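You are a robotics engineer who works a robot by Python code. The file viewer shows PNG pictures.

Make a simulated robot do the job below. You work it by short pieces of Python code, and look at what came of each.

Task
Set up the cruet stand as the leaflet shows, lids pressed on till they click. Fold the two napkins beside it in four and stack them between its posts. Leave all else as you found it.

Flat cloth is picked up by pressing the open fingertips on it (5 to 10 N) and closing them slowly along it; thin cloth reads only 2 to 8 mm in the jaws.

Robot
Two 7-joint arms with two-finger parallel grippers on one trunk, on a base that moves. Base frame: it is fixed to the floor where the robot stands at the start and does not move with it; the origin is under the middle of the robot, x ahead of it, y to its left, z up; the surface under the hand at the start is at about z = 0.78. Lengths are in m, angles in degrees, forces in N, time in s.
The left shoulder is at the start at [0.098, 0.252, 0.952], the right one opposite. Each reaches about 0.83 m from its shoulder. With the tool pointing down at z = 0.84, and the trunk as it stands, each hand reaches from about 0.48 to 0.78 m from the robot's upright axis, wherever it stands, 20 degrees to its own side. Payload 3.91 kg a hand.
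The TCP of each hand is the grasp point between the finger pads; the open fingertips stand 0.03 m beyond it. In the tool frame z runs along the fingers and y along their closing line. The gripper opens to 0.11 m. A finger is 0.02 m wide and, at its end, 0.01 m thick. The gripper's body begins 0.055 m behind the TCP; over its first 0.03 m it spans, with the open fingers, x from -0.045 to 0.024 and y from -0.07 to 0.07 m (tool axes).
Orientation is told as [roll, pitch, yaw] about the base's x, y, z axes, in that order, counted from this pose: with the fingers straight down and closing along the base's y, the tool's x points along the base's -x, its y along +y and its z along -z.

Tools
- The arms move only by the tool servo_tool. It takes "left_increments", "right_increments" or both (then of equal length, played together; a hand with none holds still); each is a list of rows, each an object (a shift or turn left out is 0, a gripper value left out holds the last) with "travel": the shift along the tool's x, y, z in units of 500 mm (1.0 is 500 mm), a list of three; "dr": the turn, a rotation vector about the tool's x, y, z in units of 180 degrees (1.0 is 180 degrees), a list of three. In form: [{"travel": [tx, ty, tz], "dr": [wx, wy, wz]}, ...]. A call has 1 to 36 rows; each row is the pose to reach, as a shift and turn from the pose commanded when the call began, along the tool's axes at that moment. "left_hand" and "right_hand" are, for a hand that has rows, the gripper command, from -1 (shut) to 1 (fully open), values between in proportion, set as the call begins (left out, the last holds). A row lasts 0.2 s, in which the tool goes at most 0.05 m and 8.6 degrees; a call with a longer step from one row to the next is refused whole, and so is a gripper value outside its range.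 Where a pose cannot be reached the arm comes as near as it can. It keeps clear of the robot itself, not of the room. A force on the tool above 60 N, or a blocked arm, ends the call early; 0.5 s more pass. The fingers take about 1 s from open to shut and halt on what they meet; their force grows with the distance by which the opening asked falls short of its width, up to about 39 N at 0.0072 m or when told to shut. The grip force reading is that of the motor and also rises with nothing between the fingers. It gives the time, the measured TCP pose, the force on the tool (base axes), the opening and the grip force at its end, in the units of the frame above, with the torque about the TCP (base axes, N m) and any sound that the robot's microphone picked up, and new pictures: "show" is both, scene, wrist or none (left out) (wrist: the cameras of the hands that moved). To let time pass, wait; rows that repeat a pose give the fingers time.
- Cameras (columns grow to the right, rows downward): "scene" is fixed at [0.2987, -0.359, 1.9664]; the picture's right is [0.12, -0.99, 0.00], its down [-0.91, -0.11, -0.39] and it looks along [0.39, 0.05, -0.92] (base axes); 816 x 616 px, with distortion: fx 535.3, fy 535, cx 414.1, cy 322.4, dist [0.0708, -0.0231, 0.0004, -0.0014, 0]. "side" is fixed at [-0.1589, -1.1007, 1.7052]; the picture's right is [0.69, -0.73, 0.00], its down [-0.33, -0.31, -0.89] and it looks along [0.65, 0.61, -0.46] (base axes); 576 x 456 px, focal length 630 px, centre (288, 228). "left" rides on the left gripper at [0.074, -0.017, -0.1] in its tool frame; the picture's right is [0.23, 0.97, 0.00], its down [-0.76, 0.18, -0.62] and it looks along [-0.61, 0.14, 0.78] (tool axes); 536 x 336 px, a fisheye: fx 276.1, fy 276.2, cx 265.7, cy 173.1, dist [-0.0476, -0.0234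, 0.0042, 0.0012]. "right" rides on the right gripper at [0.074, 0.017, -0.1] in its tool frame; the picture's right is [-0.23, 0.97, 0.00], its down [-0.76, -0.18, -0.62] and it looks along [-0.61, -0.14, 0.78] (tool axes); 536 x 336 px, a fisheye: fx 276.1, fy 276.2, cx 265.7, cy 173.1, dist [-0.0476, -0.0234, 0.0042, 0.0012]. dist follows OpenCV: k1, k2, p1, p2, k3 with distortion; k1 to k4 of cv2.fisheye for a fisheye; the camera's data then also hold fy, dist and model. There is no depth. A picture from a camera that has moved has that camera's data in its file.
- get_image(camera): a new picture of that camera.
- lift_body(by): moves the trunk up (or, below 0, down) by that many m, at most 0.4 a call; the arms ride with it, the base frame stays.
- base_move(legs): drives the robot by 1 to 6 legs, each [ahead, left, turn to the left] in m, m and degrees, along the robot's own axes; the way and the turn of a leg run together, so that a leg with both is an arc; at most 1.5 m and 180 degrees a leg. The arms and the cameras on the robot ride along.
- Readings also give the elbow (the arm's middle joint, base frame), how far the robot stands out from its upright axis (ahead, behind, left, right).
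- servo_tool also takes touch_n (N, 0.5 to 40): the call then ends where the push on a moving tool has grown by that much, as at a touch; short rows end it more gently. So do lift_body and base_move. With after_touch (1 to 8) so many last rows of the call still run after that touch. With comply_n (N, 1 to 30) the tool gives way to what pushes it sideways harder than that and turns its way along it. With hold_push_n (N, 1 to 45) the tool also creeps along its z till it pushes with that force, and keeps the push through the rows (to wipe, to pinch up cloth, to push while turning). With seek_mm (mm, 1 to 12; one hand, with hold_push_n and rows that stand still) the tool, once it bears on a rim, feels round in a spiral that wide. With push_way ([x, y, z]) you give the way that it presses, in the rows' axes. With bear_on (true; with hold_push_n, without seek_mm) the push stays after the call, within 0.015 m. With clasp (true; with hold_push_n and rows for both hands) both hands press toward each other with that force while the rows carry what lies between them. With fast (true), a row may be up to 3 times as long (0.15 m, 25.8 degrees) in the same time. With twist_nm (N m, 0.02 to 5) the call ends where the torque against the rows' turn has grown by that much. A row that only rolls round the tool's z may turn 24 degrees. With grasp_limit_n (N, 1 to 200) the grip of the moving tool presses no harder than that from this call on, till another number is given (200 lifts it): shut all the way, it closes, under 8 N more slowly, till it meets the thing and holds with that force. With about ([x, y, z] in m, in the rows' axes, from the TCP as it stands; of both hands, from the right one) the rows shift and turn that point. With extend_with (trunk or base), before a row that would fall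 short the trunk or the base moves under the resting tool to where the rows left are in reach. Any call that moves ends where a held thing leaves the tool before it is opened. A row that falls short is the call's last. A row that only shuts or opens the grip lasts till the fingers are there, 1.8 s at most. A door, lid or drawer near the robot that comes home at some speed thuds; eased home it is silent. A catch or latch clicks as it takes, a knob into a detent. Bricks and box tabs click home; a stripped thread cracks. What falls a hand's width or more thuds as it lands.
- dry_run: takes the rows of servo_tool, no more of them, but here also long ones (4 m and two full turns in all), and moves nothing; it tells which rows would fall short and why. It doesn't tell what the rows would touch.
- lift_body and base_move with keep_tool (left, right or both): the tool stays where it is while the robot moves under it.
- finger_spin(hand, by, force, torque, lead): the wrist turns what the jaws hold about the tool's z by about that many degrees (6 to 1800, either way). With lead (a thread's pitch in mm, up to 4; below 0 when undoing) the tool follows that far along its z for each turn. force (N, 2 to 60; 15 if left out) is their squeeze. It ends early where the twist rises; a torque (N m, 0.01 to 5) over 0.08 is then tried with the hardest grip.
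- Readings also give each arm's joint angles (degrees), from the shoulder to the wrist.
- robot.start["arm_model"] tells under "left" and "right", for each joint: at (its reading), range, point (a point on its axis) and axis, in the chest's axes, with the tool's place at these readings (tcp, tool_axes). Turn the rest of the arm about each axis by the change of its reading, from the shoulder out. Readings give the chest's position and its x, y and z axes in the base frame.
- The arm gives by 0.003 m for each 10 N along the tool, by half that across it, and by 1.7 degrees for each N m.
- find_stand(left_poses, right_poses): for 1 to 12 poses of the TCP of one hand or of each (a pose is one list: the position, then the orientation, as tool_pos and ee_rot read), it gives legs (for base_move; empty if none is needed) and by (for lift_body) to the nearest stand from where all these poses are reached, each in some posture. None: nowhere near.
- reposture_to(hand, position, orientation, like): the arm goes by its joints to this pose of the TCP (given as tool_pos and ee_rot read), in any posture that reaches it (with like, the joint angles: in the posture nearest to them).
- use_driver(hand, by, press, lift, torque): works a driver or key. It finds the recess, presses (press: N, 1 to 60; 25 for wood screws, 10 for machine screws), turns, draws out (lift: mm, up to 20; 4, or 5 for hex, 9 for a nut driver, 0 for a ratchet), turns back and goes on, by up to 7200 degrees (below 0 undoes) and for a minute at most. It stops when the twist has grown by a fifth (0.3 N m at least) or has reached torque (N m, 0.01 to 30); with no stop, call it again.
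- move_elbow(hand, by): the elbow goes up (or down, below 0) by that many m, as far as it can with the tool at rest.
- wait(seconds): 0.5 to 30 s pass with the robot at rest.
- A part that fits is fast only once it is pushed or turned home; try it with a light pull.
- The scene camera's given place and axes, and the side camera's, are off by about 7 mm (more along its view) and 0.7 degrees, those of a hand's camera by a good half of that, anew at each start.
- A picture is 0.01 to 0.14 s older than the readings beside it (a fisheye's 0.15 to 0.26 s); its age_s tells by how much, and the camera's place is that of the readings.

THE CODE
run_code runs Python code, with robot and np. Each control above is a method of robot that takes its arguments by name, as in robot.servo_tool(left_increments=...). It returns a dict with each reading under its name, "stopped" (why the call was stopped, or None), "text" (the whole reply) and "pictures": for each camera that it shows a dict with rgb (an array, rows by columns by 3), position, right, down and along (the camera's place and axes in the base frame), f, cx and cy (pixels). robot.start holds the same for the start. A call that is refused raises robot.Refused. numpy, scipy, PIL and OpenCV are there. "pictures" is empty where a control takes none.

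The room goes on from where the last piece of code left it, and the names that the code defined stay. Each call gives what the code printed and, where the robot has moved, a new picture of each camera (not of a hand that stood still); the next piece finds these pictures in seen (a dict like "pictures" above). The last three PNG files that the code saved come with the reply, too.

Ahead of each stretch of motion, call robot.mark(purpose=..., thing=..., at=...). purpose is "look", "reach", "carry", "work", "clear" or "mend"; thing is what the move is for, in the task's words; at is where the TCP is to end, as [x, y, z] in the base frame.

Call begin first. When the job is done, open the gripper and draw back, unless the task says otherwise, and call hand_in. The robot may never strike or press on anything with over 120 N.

Request:
begin()

```text
The code runs in /workdir/runs/start0.
time_s: 0.0
left_tool_pos: [0.4311, -0.0534, 1.0358]
left_ee_rot: [-0.1, -0.1, 0.5]
left_contact_force: [0.0, 0.0, 0.0]
left_torque: [0.0, 0.0, 0.0]
left_width: 0.1099
left_finger_force: 0.1
left_joint angles: [158.8, 2.1, -78.2, 80.4, -61.0, 105.9, -93.9]
left_elbow: [0.3829, 0.235, 1.127]
right_tool_pos: [0.3465, -0.4497, 1.0653]
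right_ee_rot: [0.1, 0.2, -0.1]
right_contact_force: [0.0, 0.0, 0.0]
right_torque: [0.0, 0.0, 0.0]
right_width: 0.1099
right_finger_force: 0.0
right_joint angles: [57.6, 135.7, 0.1, 104.6, 138.4, -98.8, 10.5]
right_elbow: [0.048, -0.4849, 1.187]
trunk travel left (down, up): [-0.211, 0.303]
robot x, y, heading: [-0.0006, -0.0019, 0.2]
stands out: [0.48, 0.32, 0.31, 0.56]
chest position: [0.0826, -0.0002, 0.9648]
chest axes: [[0.7845, 0.0, -0.6201], [0.0, 1.0, 0.0], [0.6201, 0.0, 0.7845]]
at 0 s; pictures: scene, right, left, side
```

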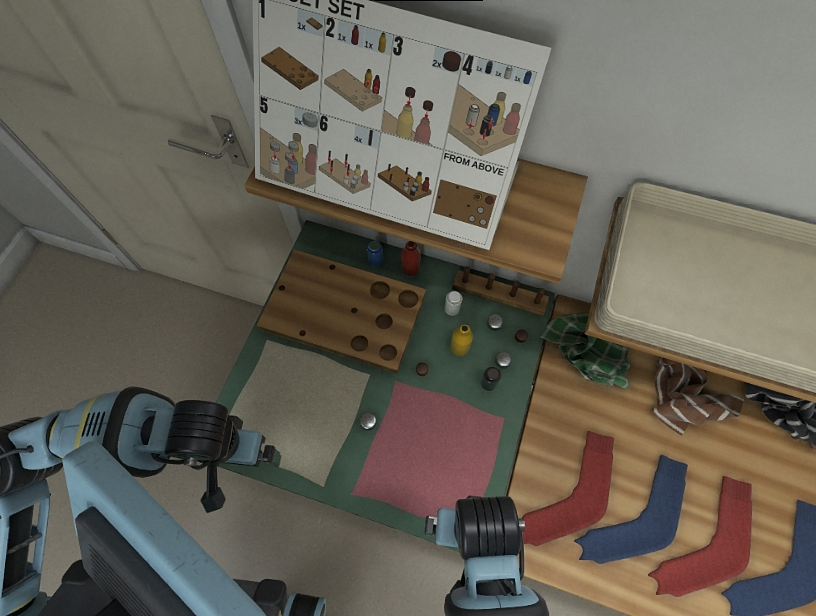

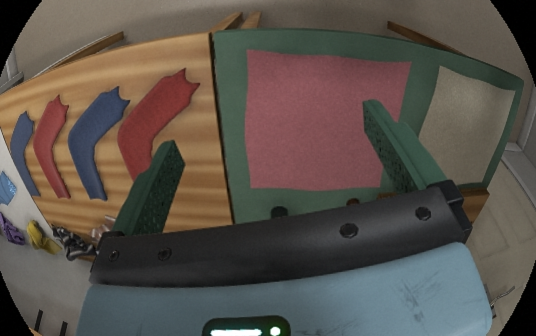

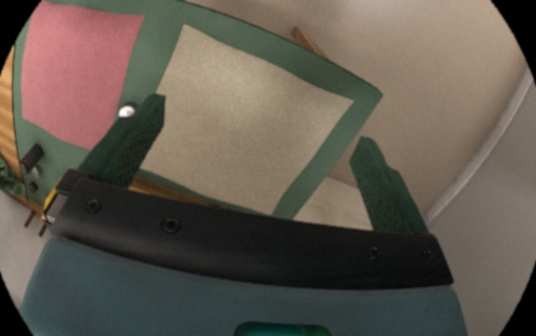

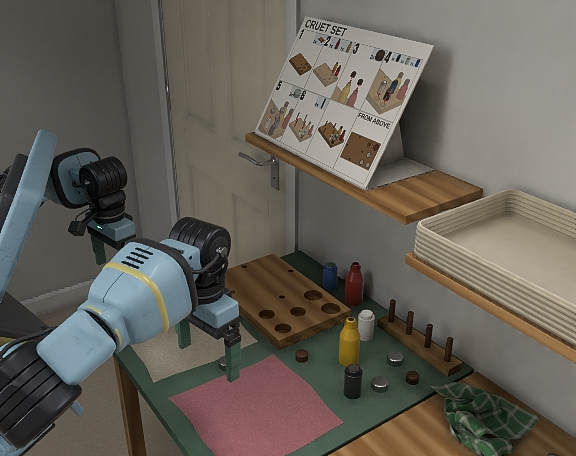

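```python
import numpy as np, cv2
from PIL import Image
print(robot.start.keys())
P=robot.start['pictures']
for k,v in P.items():
    print(k,{a:(b if a!='rgb' else b.shape) for a,b in v.items()})
def crop(img,x0,y0,x1,y1,s,name):
    c=cv2.resize(img[y0:y1,x0:x1],None,fx=s,fy=s,interpolation=cv2.INTER_CUBIC)
    Image.fromarray(c).save(name)
crop(P['scene']['rgb'],240,0,570,260,4,'a.png')
crop(P['scene']['rgb'],240,210,580,440,4,'b.png')
crop(P['side']['rgb'],240,0,450,200,5,'c.png')
print(robot.start['arm_model'])
```

```text
dict_keys(['stopped', 'text', 'time_s', 'left_tool_pos', 'left_ee_rot', 'left_contact_force', 'left_torque', 'left_width', 'left_finger_force', 'left_joint angles', 'left_elbow', 'right_tool_pos', 'right_ee_rot', 'right_contact_force', 'right_torque', 'right_width', 'right_finger_force', 'right_joint angles', 'right_elbow', 'trunk travel left (down, up)', 'robot x, y, heading', 'stands out', 'chest position', 'chest axes', 'pictures', 'arm_model'])
scene {'position': array([ 0.2987, -0.359 ,  1.9664]), 'right': array([ 0.124 , -0.9923,  0.    ]), 'down': array([-0.9139, -0.1142, -0.3895]), 'along': array([ 0.3865,  0.0483, -0.921 ]), 'f': 535.3, 'cx': 414.1, 'cy': 322.4, 'fy': 535.0, 'dist': array([ 0.0708, -0.0231,  0.0004, -0.0014,  0.    ]), 'model': 'radial', 'age_s': 0.066, 'rgb': (616, 816, 3)}
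right {'position': array([ 0.2729, -0.4327,  1.1655]), 'right': array([0.2284, 0.9736, 0.0013]), 'down': array([ 0.7648, -0.1802,  0.6186]), 'along': array([ 0.6024, -0.1402, -0.7858]), 'f': 276.1, 'cx': 265.7, 'cy': 173.1, 'fy': 276.2, 'dist': array([-0.0476, -0.0234,  0.0042,  0.0012]), 'model': 'fisheye', 'age_s': 0.187, 'rgb': (336, 536, 3)}
left {'position': array([ 0.3585, -0.0713,  1.1356]), 'right': array([-0.2368,  0.9716, -0.0014]), 'down': array([0.7597, 0.186 , 0.6232]), 'along': array([ 0.6057,  0.1465, -0.782 ]), 'f': 276.1, 'cx': 265.7, 'cy': 173.1, 'fy': 276.2, 'dist': array([-0.0476, -0.0234,  0.0042,  0.0012]), 'model': 'fisheye', 'age_s': 0.212, 'rgb': (336, 536, 3)}
side {'position': array([-0.1589, -1.1007,  1.7052]), 'right': array([ 0.6861, -0.7275,  0.    ]), 'down': array([-0.3336, -0.3146, -0.8887]), 'along': array([ 0.6465,  0.6097, -0.4586]), 'f': 630.4, 'cx': 288.0, 'cy': 228.0, 'age_s': 0.109, 'rgb': (456, 576, 3)}
{'left': {'at': [158.82, 2.14, -78.24, 80.42, -61.01, 105.93, -93.85], 'range': [[-66.0, 170.0], [-23.0, 147.0], [-147.0, 147.0], [2.0, 144.0], [-164.0, 164.0], [-115.0, 115.0], [-172.0, 172.0]], 'point': [[0.02, 0.182, 0.0], [0.02, 0.252, 0.0], [0.0561, 0.2557, 0.093], [0.1349, 0.2351, 0.3133], [0.1352, 0.1469, 0.366], [0.1114, -0.0534, 0.4206], [0.1456, -0.0534, 0.3776]], 'axis': [[0.0, -1.0, 0.0], [-0.9324, 0.0, 0.3613], [-0.3611, -0.0374, -0.9318], [0.9156, -0.2036, -0.3467], [0.1142, 0.9585, -0.2613], [0.781, 0.076, 0.6199], [-0.6218, 0.0012, 0.7832]], 'slides': [False, False, False, False, False, False, False], 'tcp': [0.2295, -0.0536, 0.2718], 'tool_axes': [[-0.7832, -0.0088, -0.6218], [-0.0062, 1.0, -0.0064], [0.6218, -0.0012, -0.7832]]}, 'right': {'at': [57.57, 135.66, 0.14, 104.6, 138.39, -98.83, 10.52], 'range': [[-66.0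, 170.0], [-23.0, 147.0], [-147.0, 147.0], [2.0, 144.0], [-164.0, 164.0], [-115.0, 115.0], [-172.0, 172.0]], 'point': [[0.02, -0.182, 0.0], [0.02, -0.252, 0.0], [-0.0403, -0.3218, 0.0383], [-0.1649, -0.4845, 0.153], [-0.1125, -0.4873, 0.2414], [0.0274, -0.4502, 0.392], [0.0614, -0.45, 0.3487]], 'axis': [[0.0, -1.0, 0.0], [-0.5363, 0.0, -0.844], [-0.6037, -0.6989, 0.3836], [-0.5912, 0.7153, 0.3727], [0.6698, 0.1779, 0.7209], [0.1436, -0.9836, 0.1093], [0.6171, 0.0026, -0.7869]], 'slides': [False, False, False, False, False, False, False], 'tcp': [0.1447, -0.4497, 0.2425], 'tool_axes': [[-0.7869, 0.0023, -0.6171], [0.0002, 1.0, 0.0035], [0.6171, 0.0026, -0.7869]]}}
at 0 s; pictures: a.png, b.png, c.png
```

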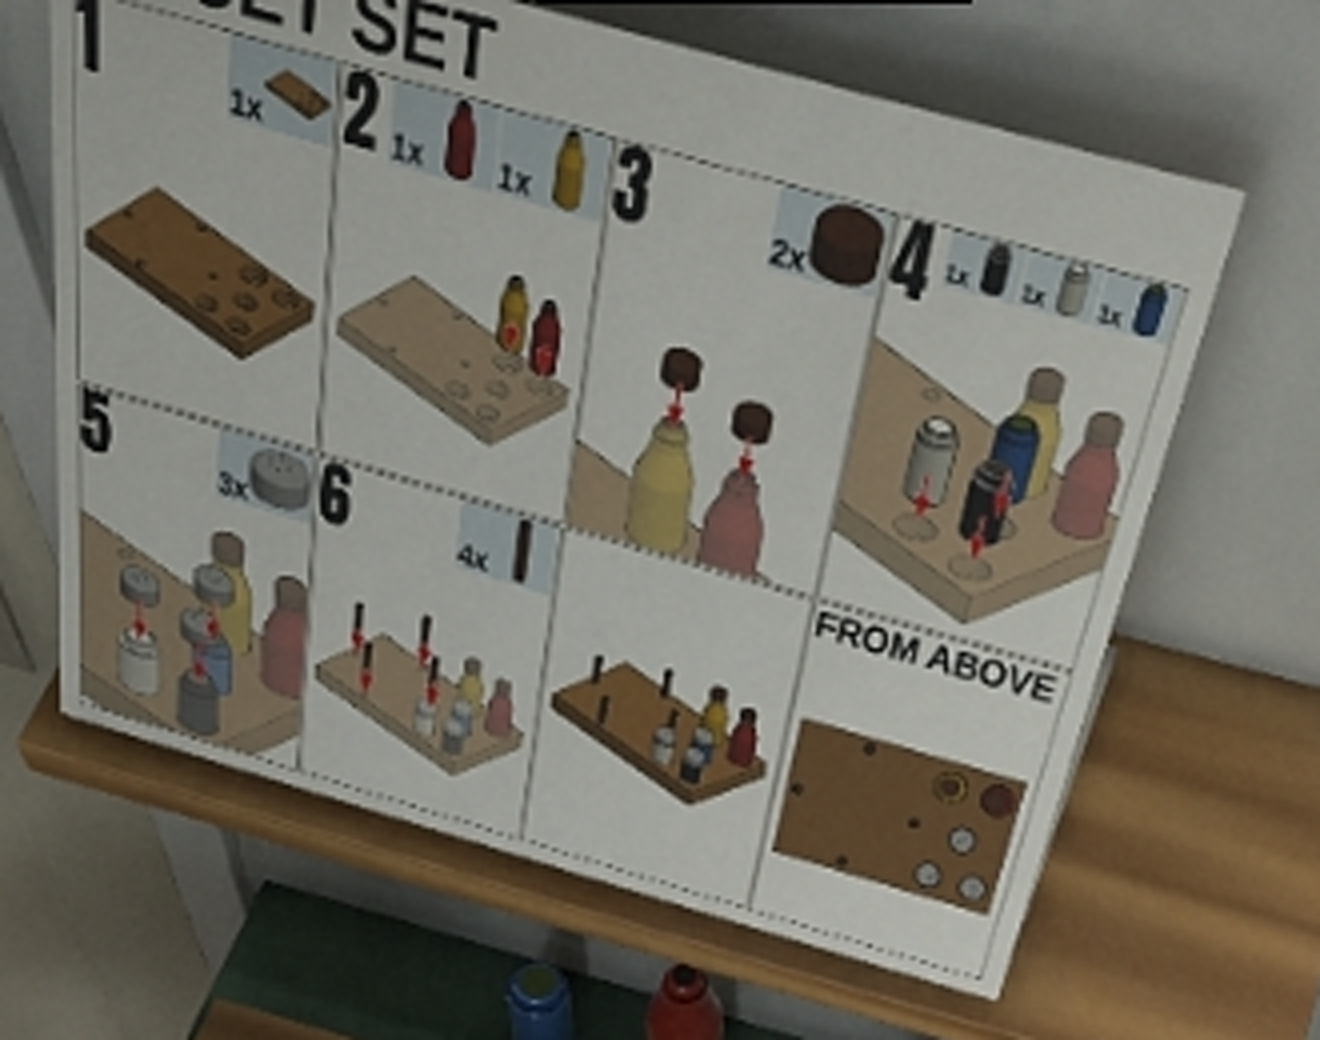

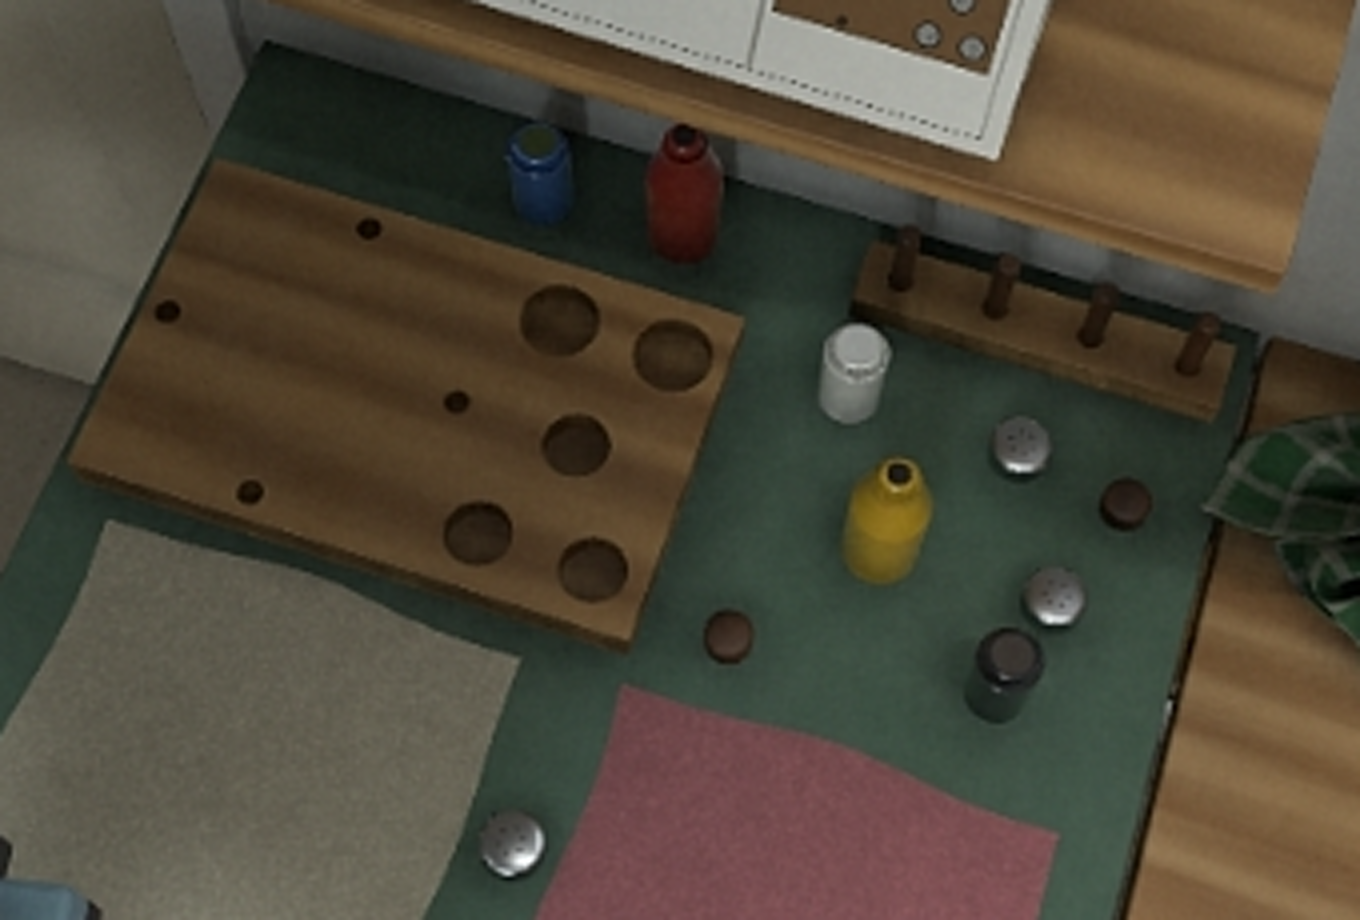

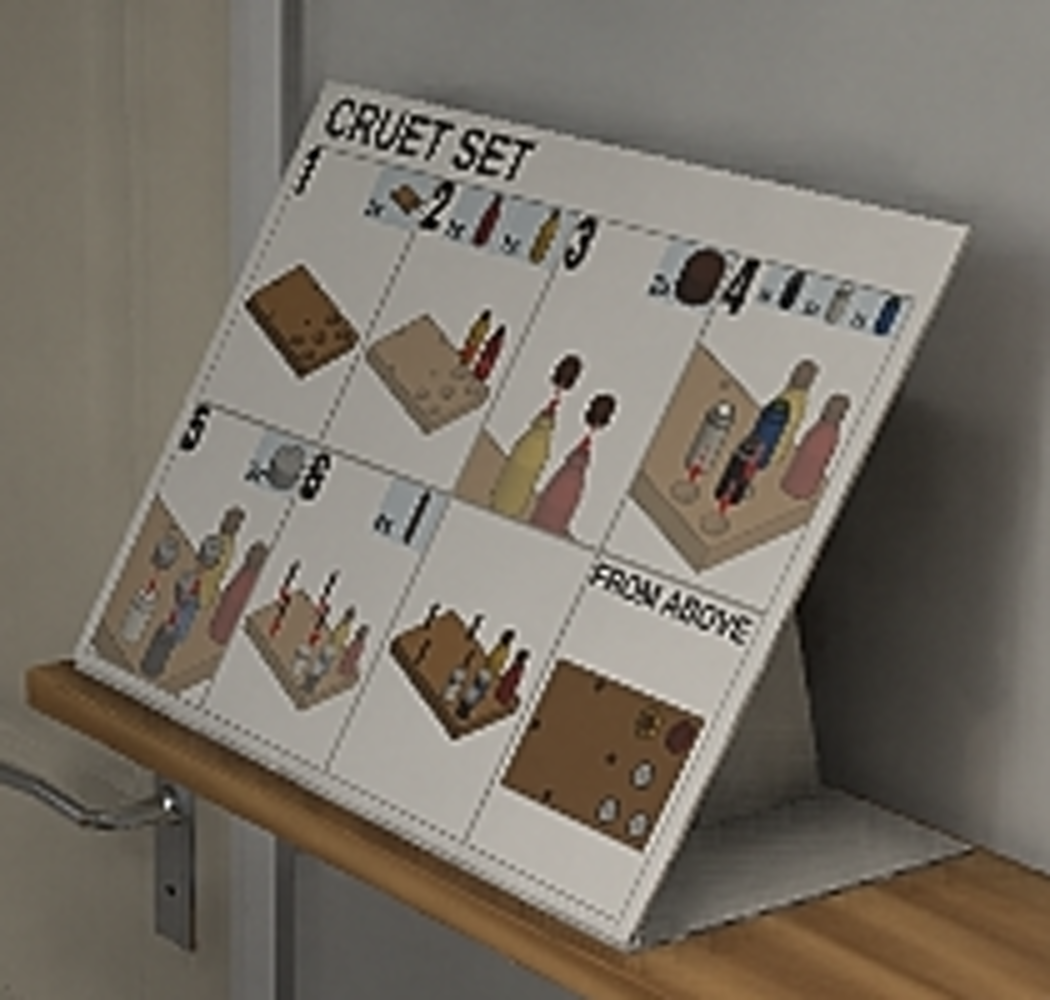

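```python
from scipy.spatial.transform import Rotation as Rot
from scipy.optimize import least_squares
def getpic(c):
    r=robot.get_image(camera=c)
    return r['pictures'][c] if 'pictures' in r else r
def avgpic(c,n=8):
    ps=[getpic(c) for _ in range(n)]
    p=dict(ps[-1]); p['rgb']=np.clip(np.mean([q['rgb'].astype(float) for q in ps],0)+0.5,0,255).astype(np.uint8)
    return p
def Kof(c): return np.array([[c['f'],0,c['cx']],[0,c.get('fy',c['f']),c['cy']],[0,0,1.]])
def Rof(c): return np.array([c['right'],c['down'],c['along']],float)
def proj(c,X):
    X=np.atleast_2d(np.array(X,float)); Xc=(X-c['position'])@Rof(c).T
    x=Xc[:,0]/Xc[:,2]; y=Xc[:,1]/Xc[:,2]
    m=c.get('model')
    if m=='fisheye':
        r=np.hypot(Xc[:,0],Xc[:,1]); th=np.arctan2(r,Xc[:,2]); k=c['dist']
        td=th*(1+k[0]*th**2+k[1]*th**4+k[2]*th**6+k[3]*th**8)
        x=Xc[:,0]/np.maximum(r,1e-12)*td; y=Xc[:,1]/np.maximum(r,1e-12)*td
    elif m=='radial':
        k1,k2,p1,p2,k3=c['dist']; r2=x*x+y*y; f=1+k1*r2+k2*r2**2+k3*r2**3
        x,y=x*f+2*p1*x*y+p2*(r2+2*x*x), y*f+p1*(r2+2*y*y)+2*p2*x*y
    return np.stack([c['f']*x+c['cx'],c.get('fy',c['f'])*y+c['cy']],1)
def ray(c,uv):
    uv=np.atleast_2d(np.array(uv,float)); m=c.get('model')
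    x=(uv[:,0]-c['cx'])/c['f']; y=(uv[:,1]-c['cy'])/c.get('fy',c['f'])
    if m=='fisheye':
        td=np.hypot(x,y); th=td.copy(); k=c['dist']
        for _ in range(20):
            f=th*(1+k[0]*th**2+k[1]*th**4+k[2]*th**6+k[3]*th**8)-td
            th-=f/(1+3*k[0]*th**2+5*k[1]*th**4+7*k[2]*th**6+9*k[3]*th**8)
        s=np.sin(th)/np.maximum(td,1e-12); d=np.stack([x*s,y*s,np.cos(th)],1)
    else:
        if m=='radial':
            u=cv2.undistortPoints(uv.reshape(-1,1,2),Kof(c),np.array(c['dist'],float)).reshape(-1,2); x,y=u[:,0],u[:,1]
        d=np.stack([x,y,np.ones_like(x)],1)
    d=d@Rof(c); return d/np.linalg.norm(d,axis=1,keepdims=True)
def onz(c,uv,z):
    d=ray(c,uv); t=(z-c['position'][2])/d[:,2]; return np.squeeze(c['position']+d*t[:,None])
def tri(obs):
    A=np.zeros((3,3)); b=np.zeros(3)
    for c,uv in obs:
        d=ray(c,uv)[0]; M=np.eye(3)-np.outer(d,d); A+=M; b+=M@c['position']
    X=np.linalg.solve(A,b)
    return X,[np.round(proj(c,X)[0]-uv,1) for c,uv in obs]
def cropg(img,x0,y0,x1,y1,s,name=None,step=10,gain=1.0,pts=None):
    c=cv2.resize(np.clip(img[y0:y1,x0:x1].astype(float)*gain,0,255).astype(np.uint8),None,fx=s,fy=s,interpolation=cv2.INTER_CUBIC).copy()
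    if step:
        for x in range((x0+step-1)//step*step,x1,step):
            X=int((x-x0+.5)*s); cv2.line(c,(X,0),(X,8),(255,255,0),1); 
            if (x//step)%2==0: cv2.putText(c,str(x),(X-12,20),0,.38,(255,255,0),1)
        for y in range((y0+step-1)//step*step,y1,step):
            Y=int((y-y0+.5)*s); cv2.line(c,(0,Y),(8,Y),(255,255,0),1)
            if (y//step)%2==0: cv2.putText(c,str(y),(10,Y+4),0,.38,(255,255,0),1)
    if pts is not None:
        for u,v in np.vstack(pts):
            cv2.circle(c,(int(round((u-x0+.5)*s)),int(round((v-y0+.5)*s))),1,(0,255,255),-1)
    if name: Image.fromarray(c).save(name)
    return c
S0=avgpic('scene',10); D0=avgpic('side',10)
np.set_printoptions(precision=4,suppress=True,linewidth=150)
cropg(S0['rgb'],340,220,570,410,6,'a.png',gain=1.5)
cropg(D0['rgb'],260,245,480,415,6,'b.png',gain=1.5)
cropg(S0['rgb'],250,40,550,250,5,'c.png',gain=1.3,step=0)
```

```text
at 0 s; pictures: a.png, b.png, c.png
```

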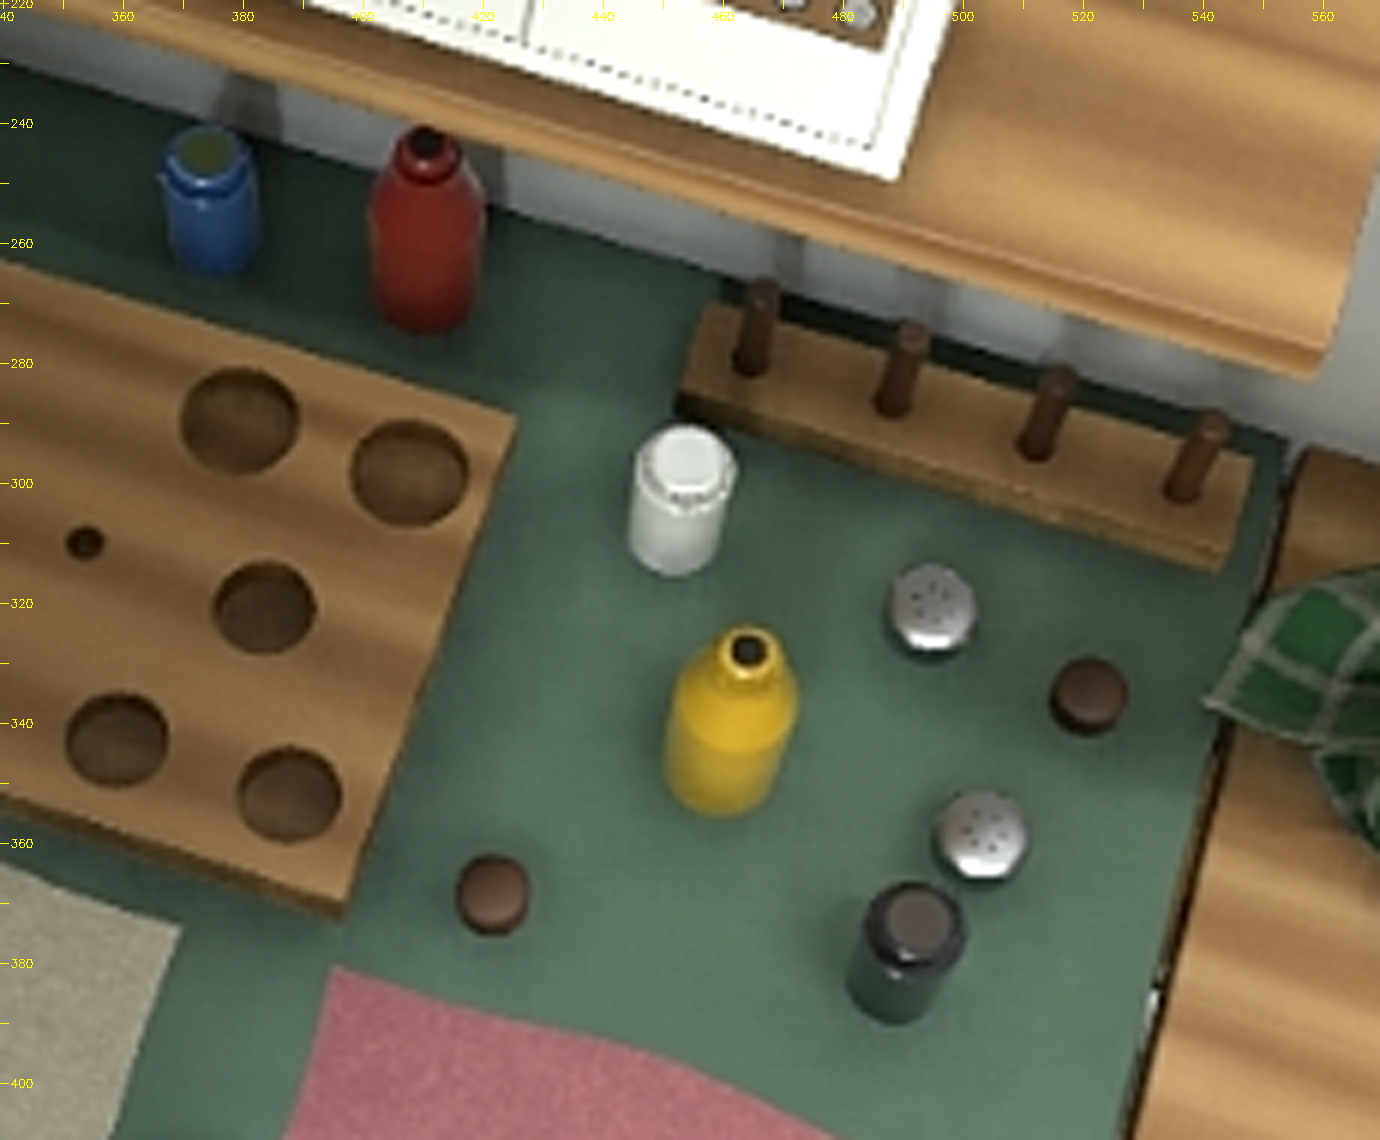

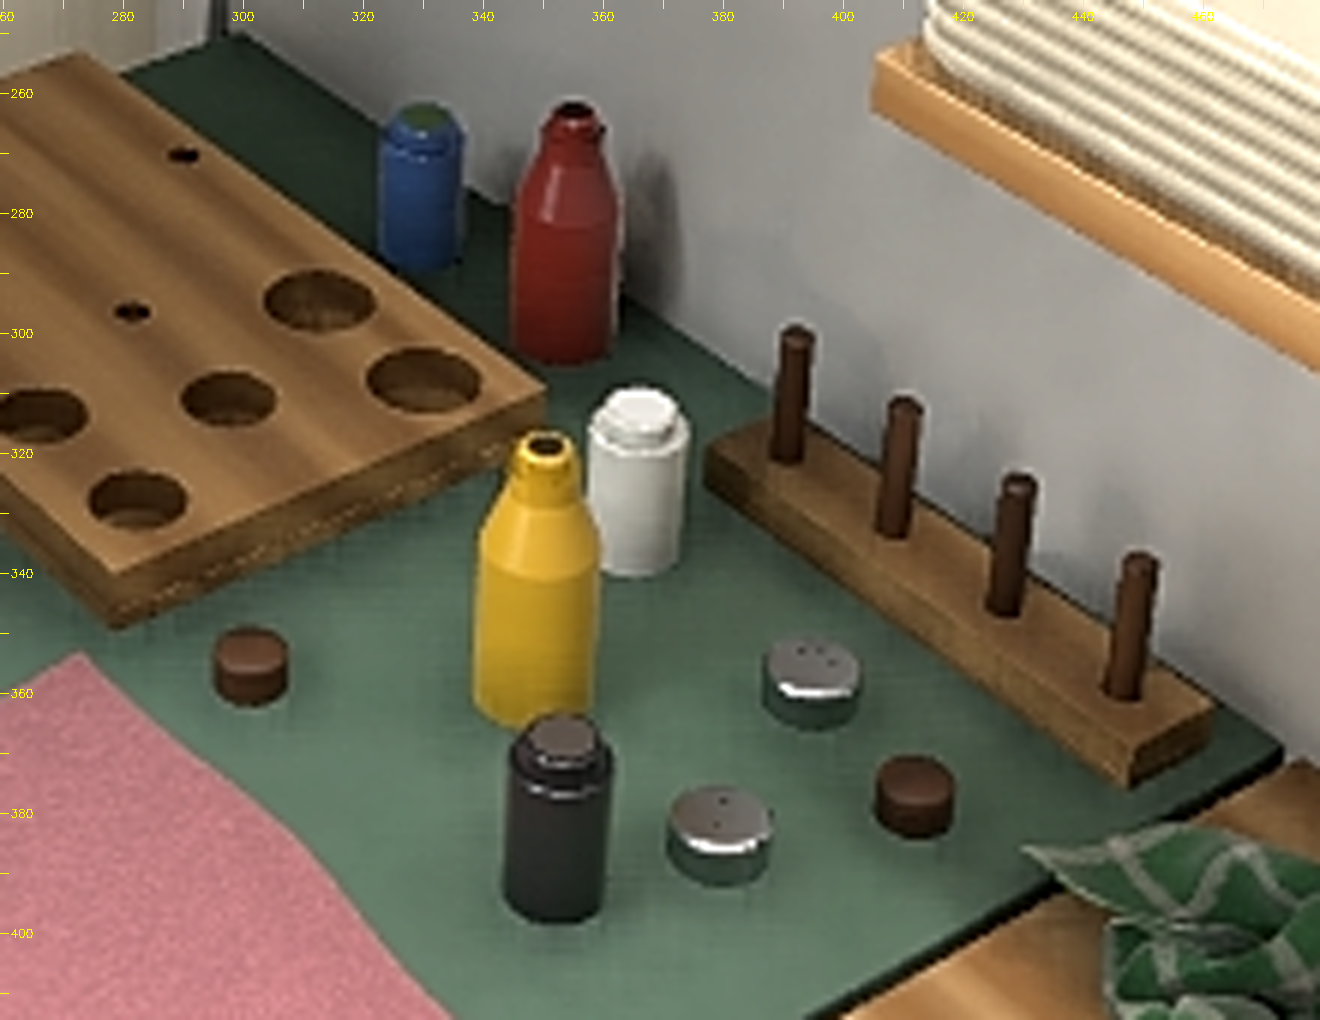

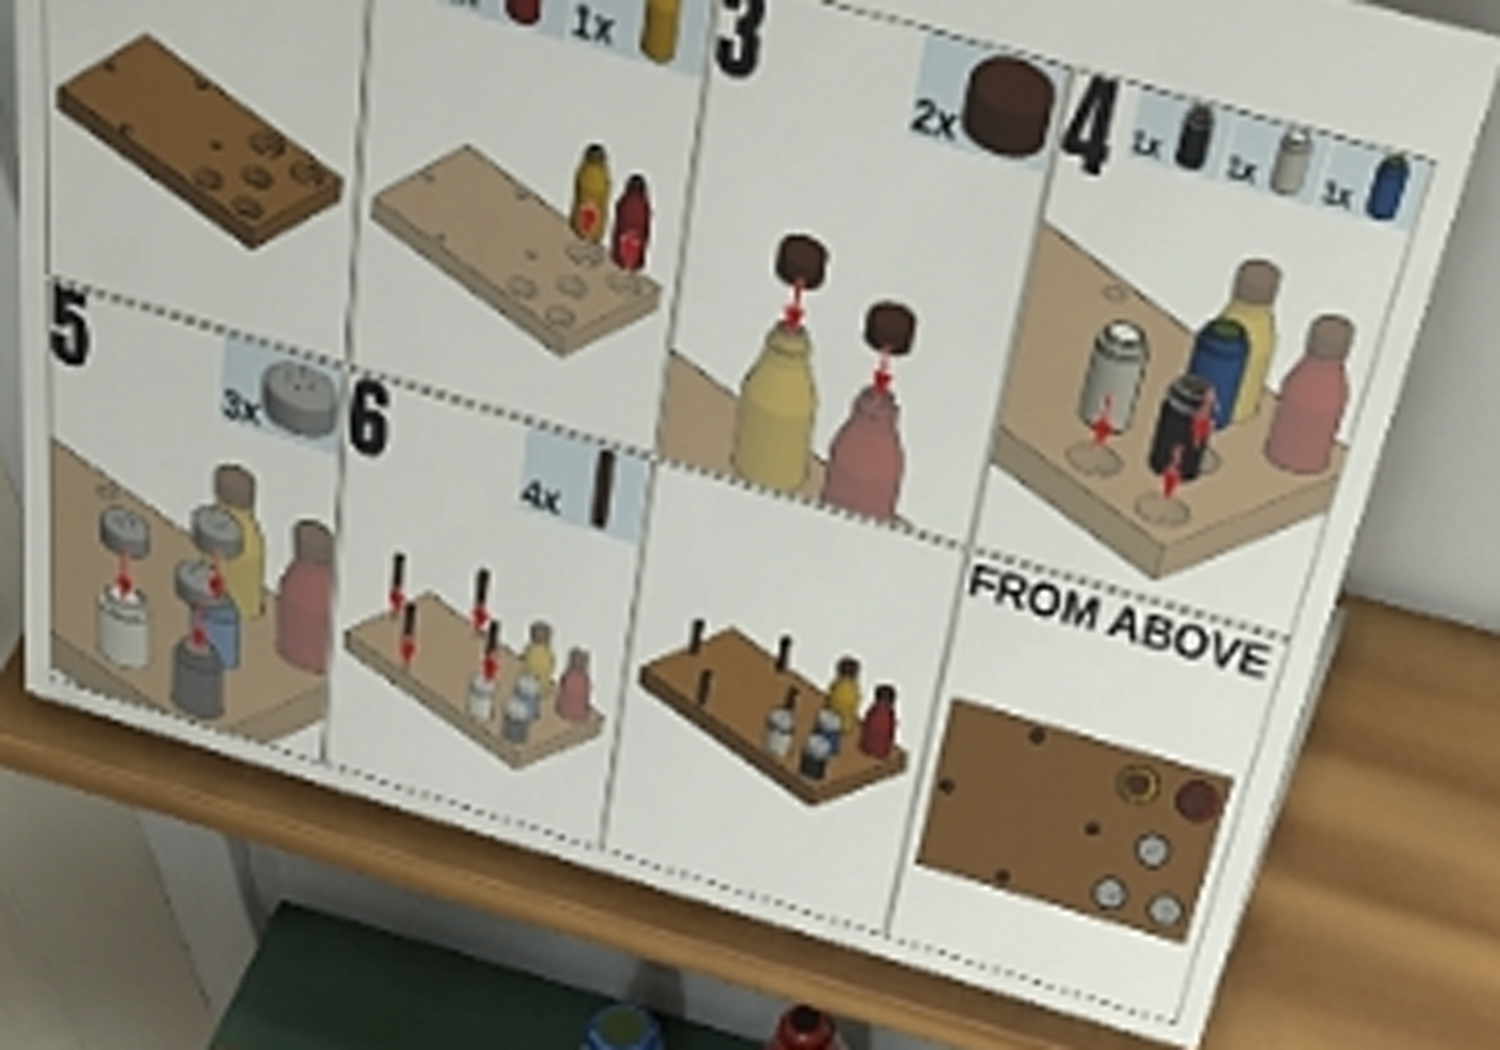

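```python
fa=lambda p:(340+p[0]/6-.5,220+p[1]/6-.5)
fb=lambda p:(260+p[0]/6-.5,245+p[1]/6-.5)
F={'wY':((240,420),(319,300)),'wR':((409,473),(423,380)),'wB':((265,608),(228,399)),'wW':((117,740),(38,415)),'wK':((290,795),(138,500)),
'hR':((85,542),(132,312)),'cBR':((517,417),(546,385)),'cFR':((344,903),(116,572)),
'Y':((748,651),(546,445)),'R':((426,142),(574,110)),'B':((207,150),(425,118)),'W':((687,458),(640,408)),'K':((918,920),(562,738)),
'cap1':((493,888),(251,646)),'cap2':((1090,688),(915,776)),'lidA':((933,602),(812,662)),'lidB':((983,830),(721,810)),
'p1':((764,290),(797,334)),'p2':((913,333),(905,405)),'p3':((1060,377),(1020,483)),'p4':((1212,421),(1141,561)),'pink':((333,966),(79,652)),
'rackFR':((1222,550),(1130,752)),'tblBR':((1288,440),(1283,745))}
OBS={k:(fa(a),fb(b)) for k,(a,b) in F.items()}
T0={}
for k,(a,b) in OBS.items():
    X,e=tri([(S0,a),(D0,b)]); T0[k]=X; print(k,X,e)
cropg(S0['rgb'],200,230,400,500,5,'a.png',gain=1.5)
cropg(S0['rgb'],330,360,550,560,6,'c.png',gain=1.5)
cropg(D0['rgb'],100,240,370,456,5,'b.png',gain=1.5)
```

```text
wY [ 0.8666 -0.2096  0.8097] [array([ 2.3, -2.5]), array([-3.1,  1.1])]
wR [ 0.852 -0.28   0.809] [array([ 2.3, -2.5]), array([-3.1,  1.2])]
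wB [ 0.786  -0.2314  0.8101] [array([ 2.3, -2.5]), array([-3.1,  1. ])]
wW [ 0.7239 -0.1831  0.811 ] [array([ 2.3, -2.5]), array([-3.1,  0.9])]
wK [ 0.7102 -0.2524  0.8105] [array([ 2.4, -2.6]), array([-3.3,  1. ])]
hR [ 0.806  -0.1569  0.8092] [array([ 2.4, -2.6]), array([-3.1,  1. ])]
cBR [ 0.882  -0.3203  0.8101] [array([ 2.5, -2.7]), array([-3.3,  1.3])]
cFR [ 0.6699 -0.279   0.8118] [array([ 2.5, -2.8]), array([-3.5,  1.1])]
Y [ 0.756  -0.4165  0.893 ] [array([ 2.3, -2.5]), array([-3.2,  1.2])]
R [ 0.9546 -0.2741  0.8917] [array([ 2.3, -2.6]), array([-3. ,  1.3])]
B [ 0.9677 -0.1831  0.8455] [array([ 2.3, -2.5]), array([-2.8,  1.1])]
W [ 0.8538 -0.3885  0.8459] [array([ 2.3, -2.5]), array([-3.1,  1.3])]
K [ 0.6771 -0.4891  0.8466] [array([ 2.2, -2.3]), array([-3.1,  1.2])]
cap1 [ 0.6876 -0.3334  0.7956] [array([ 2.4, -2.6]), array([-3.4,  1.1])]
cap2 [ 0.7998 -0.5566  0.7926] [array([ 2.4, -2.5]), array([-3.5,  1.5])]
lidA [ 0.8282 -0.4927  0.793 ] [array([ 2.2, -2.3]), array([-3.1,  1.3])]
lidB [ 0.7344 -0.5179  0.7952] [array([ 2.4, -2.5]), array([-3.5,  1.3])]
p1 [ 0.9259 -0.4114  0.8557] [array([ 2.3, -2.5]), array([-3. ,  1.4])]
p2 [ 0.9137 -0.4706  0.8559] [array([ 2.3, -2.4]), array([-3.1,  1.4])]
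p3 [ 0.9029 -0.529   0.8535] [array([ 2.5, -2.5]), array([-3.3,  1.5])]
p4 [ 0.8904 -0.5878  0.8546] [array([ 2.5, -2.5]), array([-3.4,  1.6])]
pink [ 0.6534 -0.2757  0.7814] [array([ 2.3, -2.5]), array([-3.3,  1. ])]
rackFR [ 0.8661 -0.6061  0.7915] [array([ 2.4, -2.4]), array([-3.3,  1.5])]
tblBR [ 0.9287 -0.6357  0.7732] [array([ 2.5, -2.5]), array([-3.5,  1.6])]
at 0 s; pictures: a.png, c.png, b.png
```

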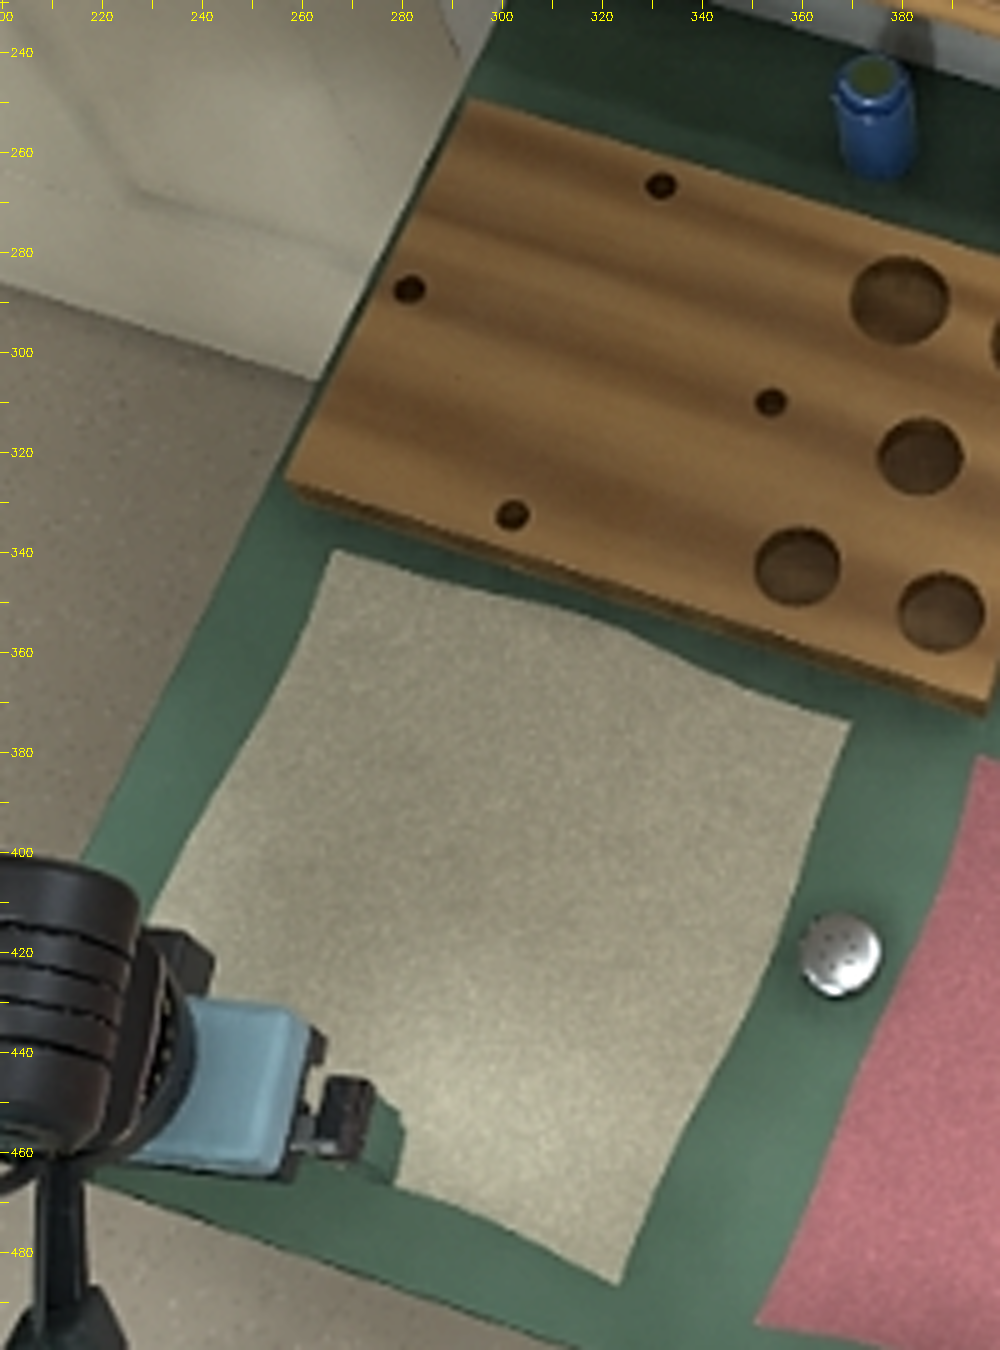

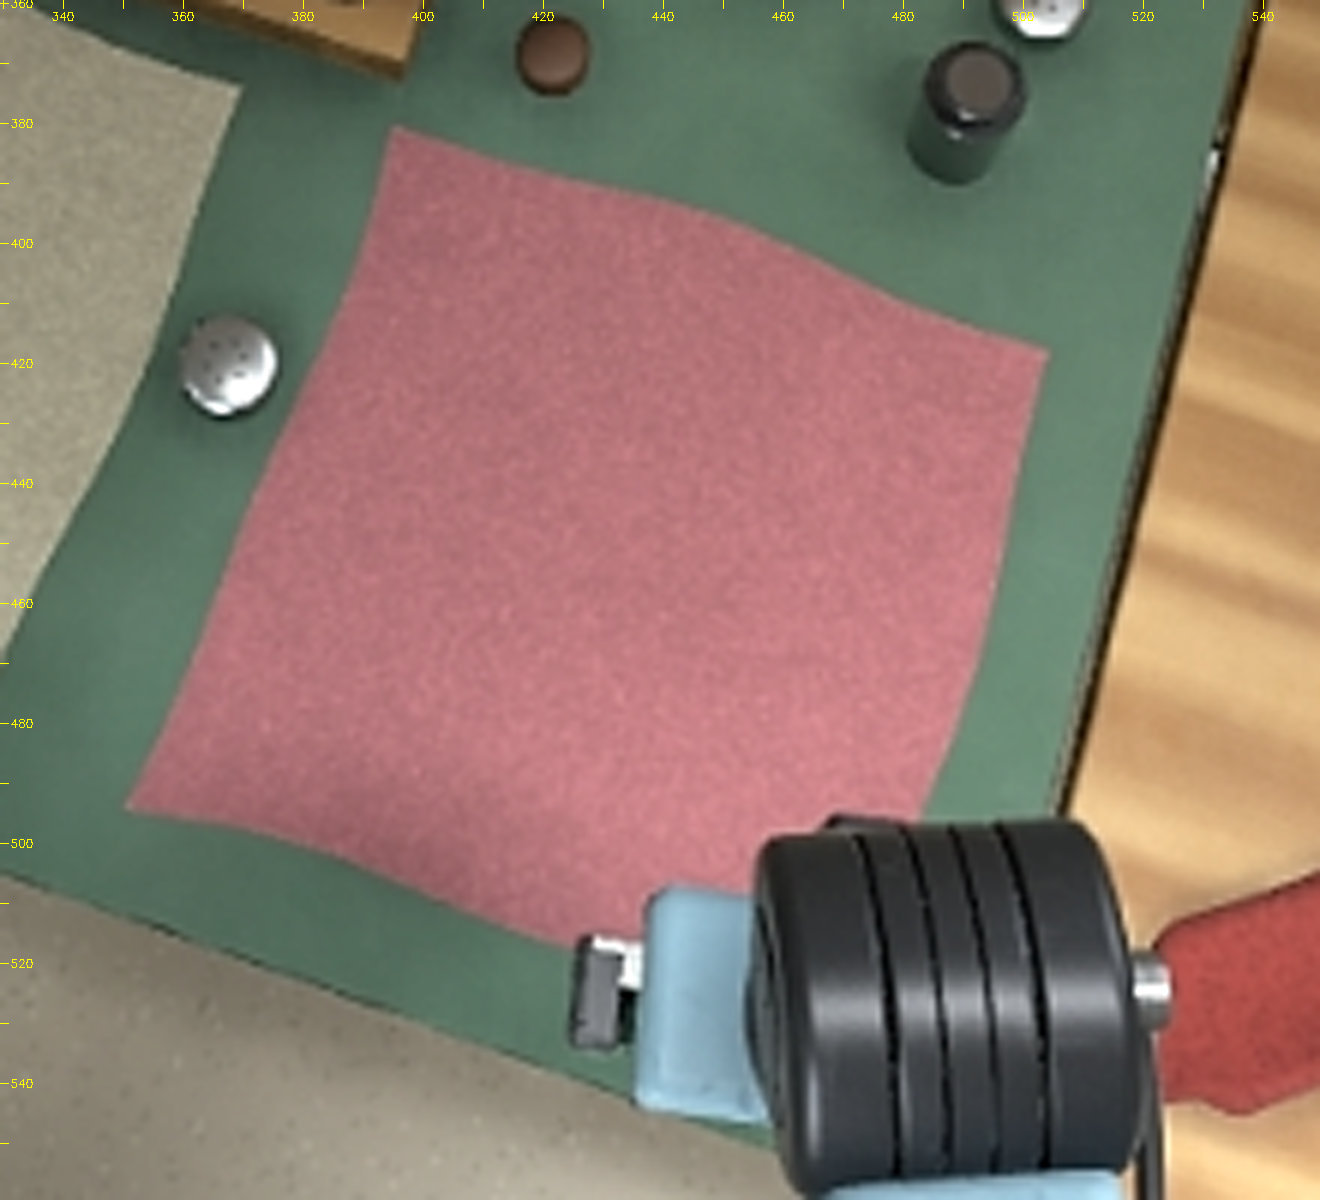

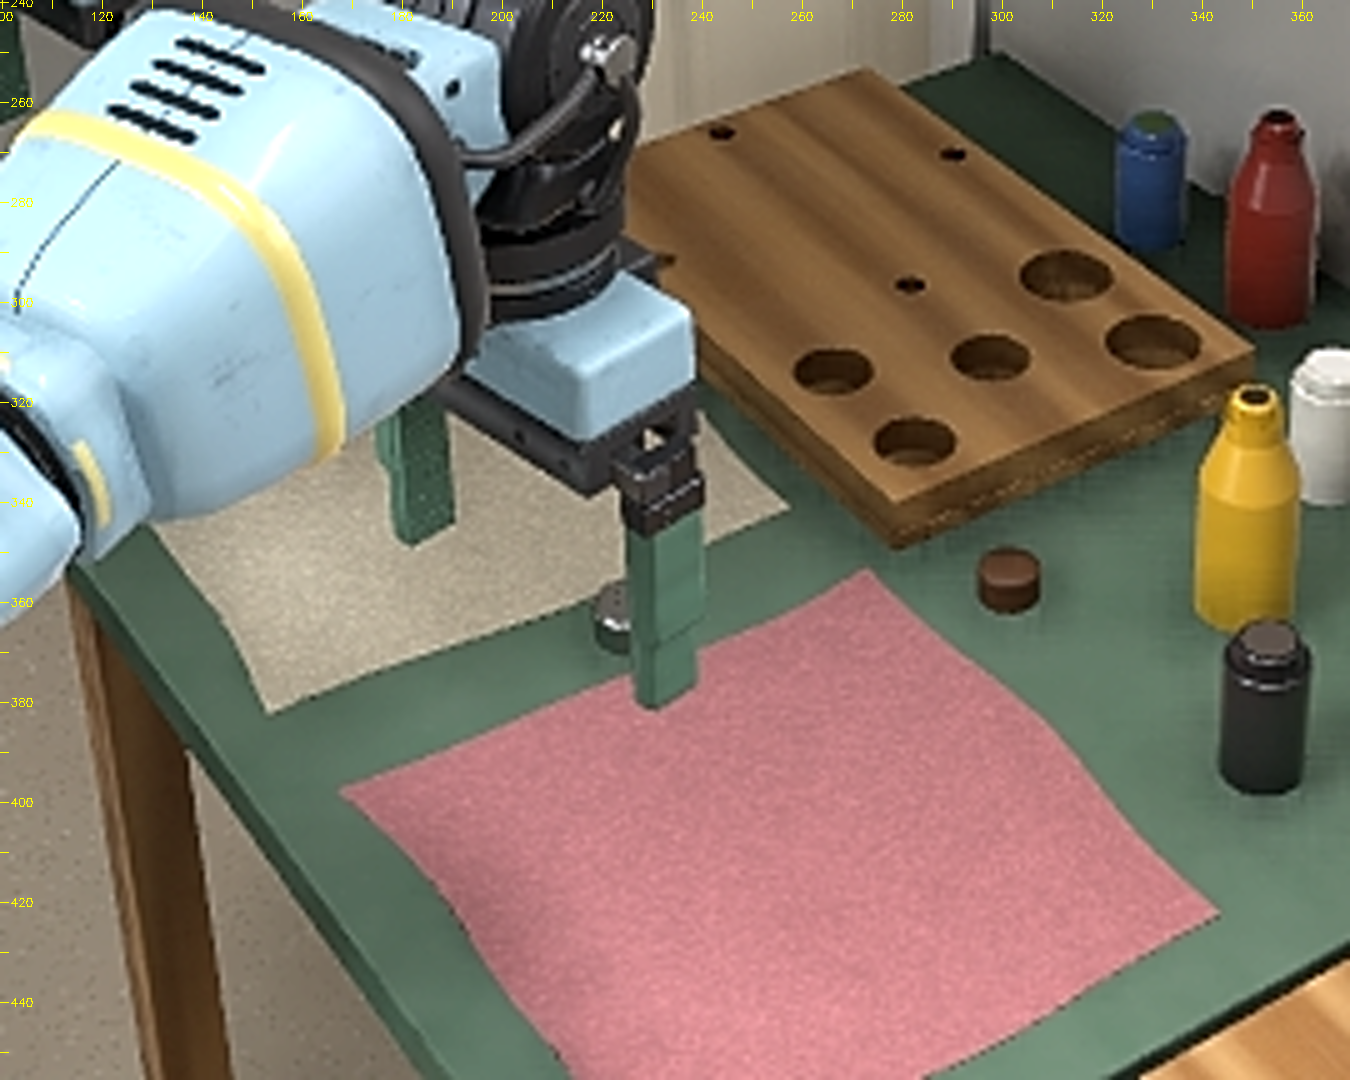

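```python
R0=avgpic('right',6); L0=avgpic('left',6)
cropg(R0['rgb'],200,0,536,240,4,'a.png',gain=1.4)
cropg(L0['rgb'],0,0,400,240,4,'b.png',gain=1.3)
cropg(D0['rgb'],230,100,576,340,4,'c.png',gain=1.2)
```

```text
at 0 s; pictures: a.png, b.png, c.png
```

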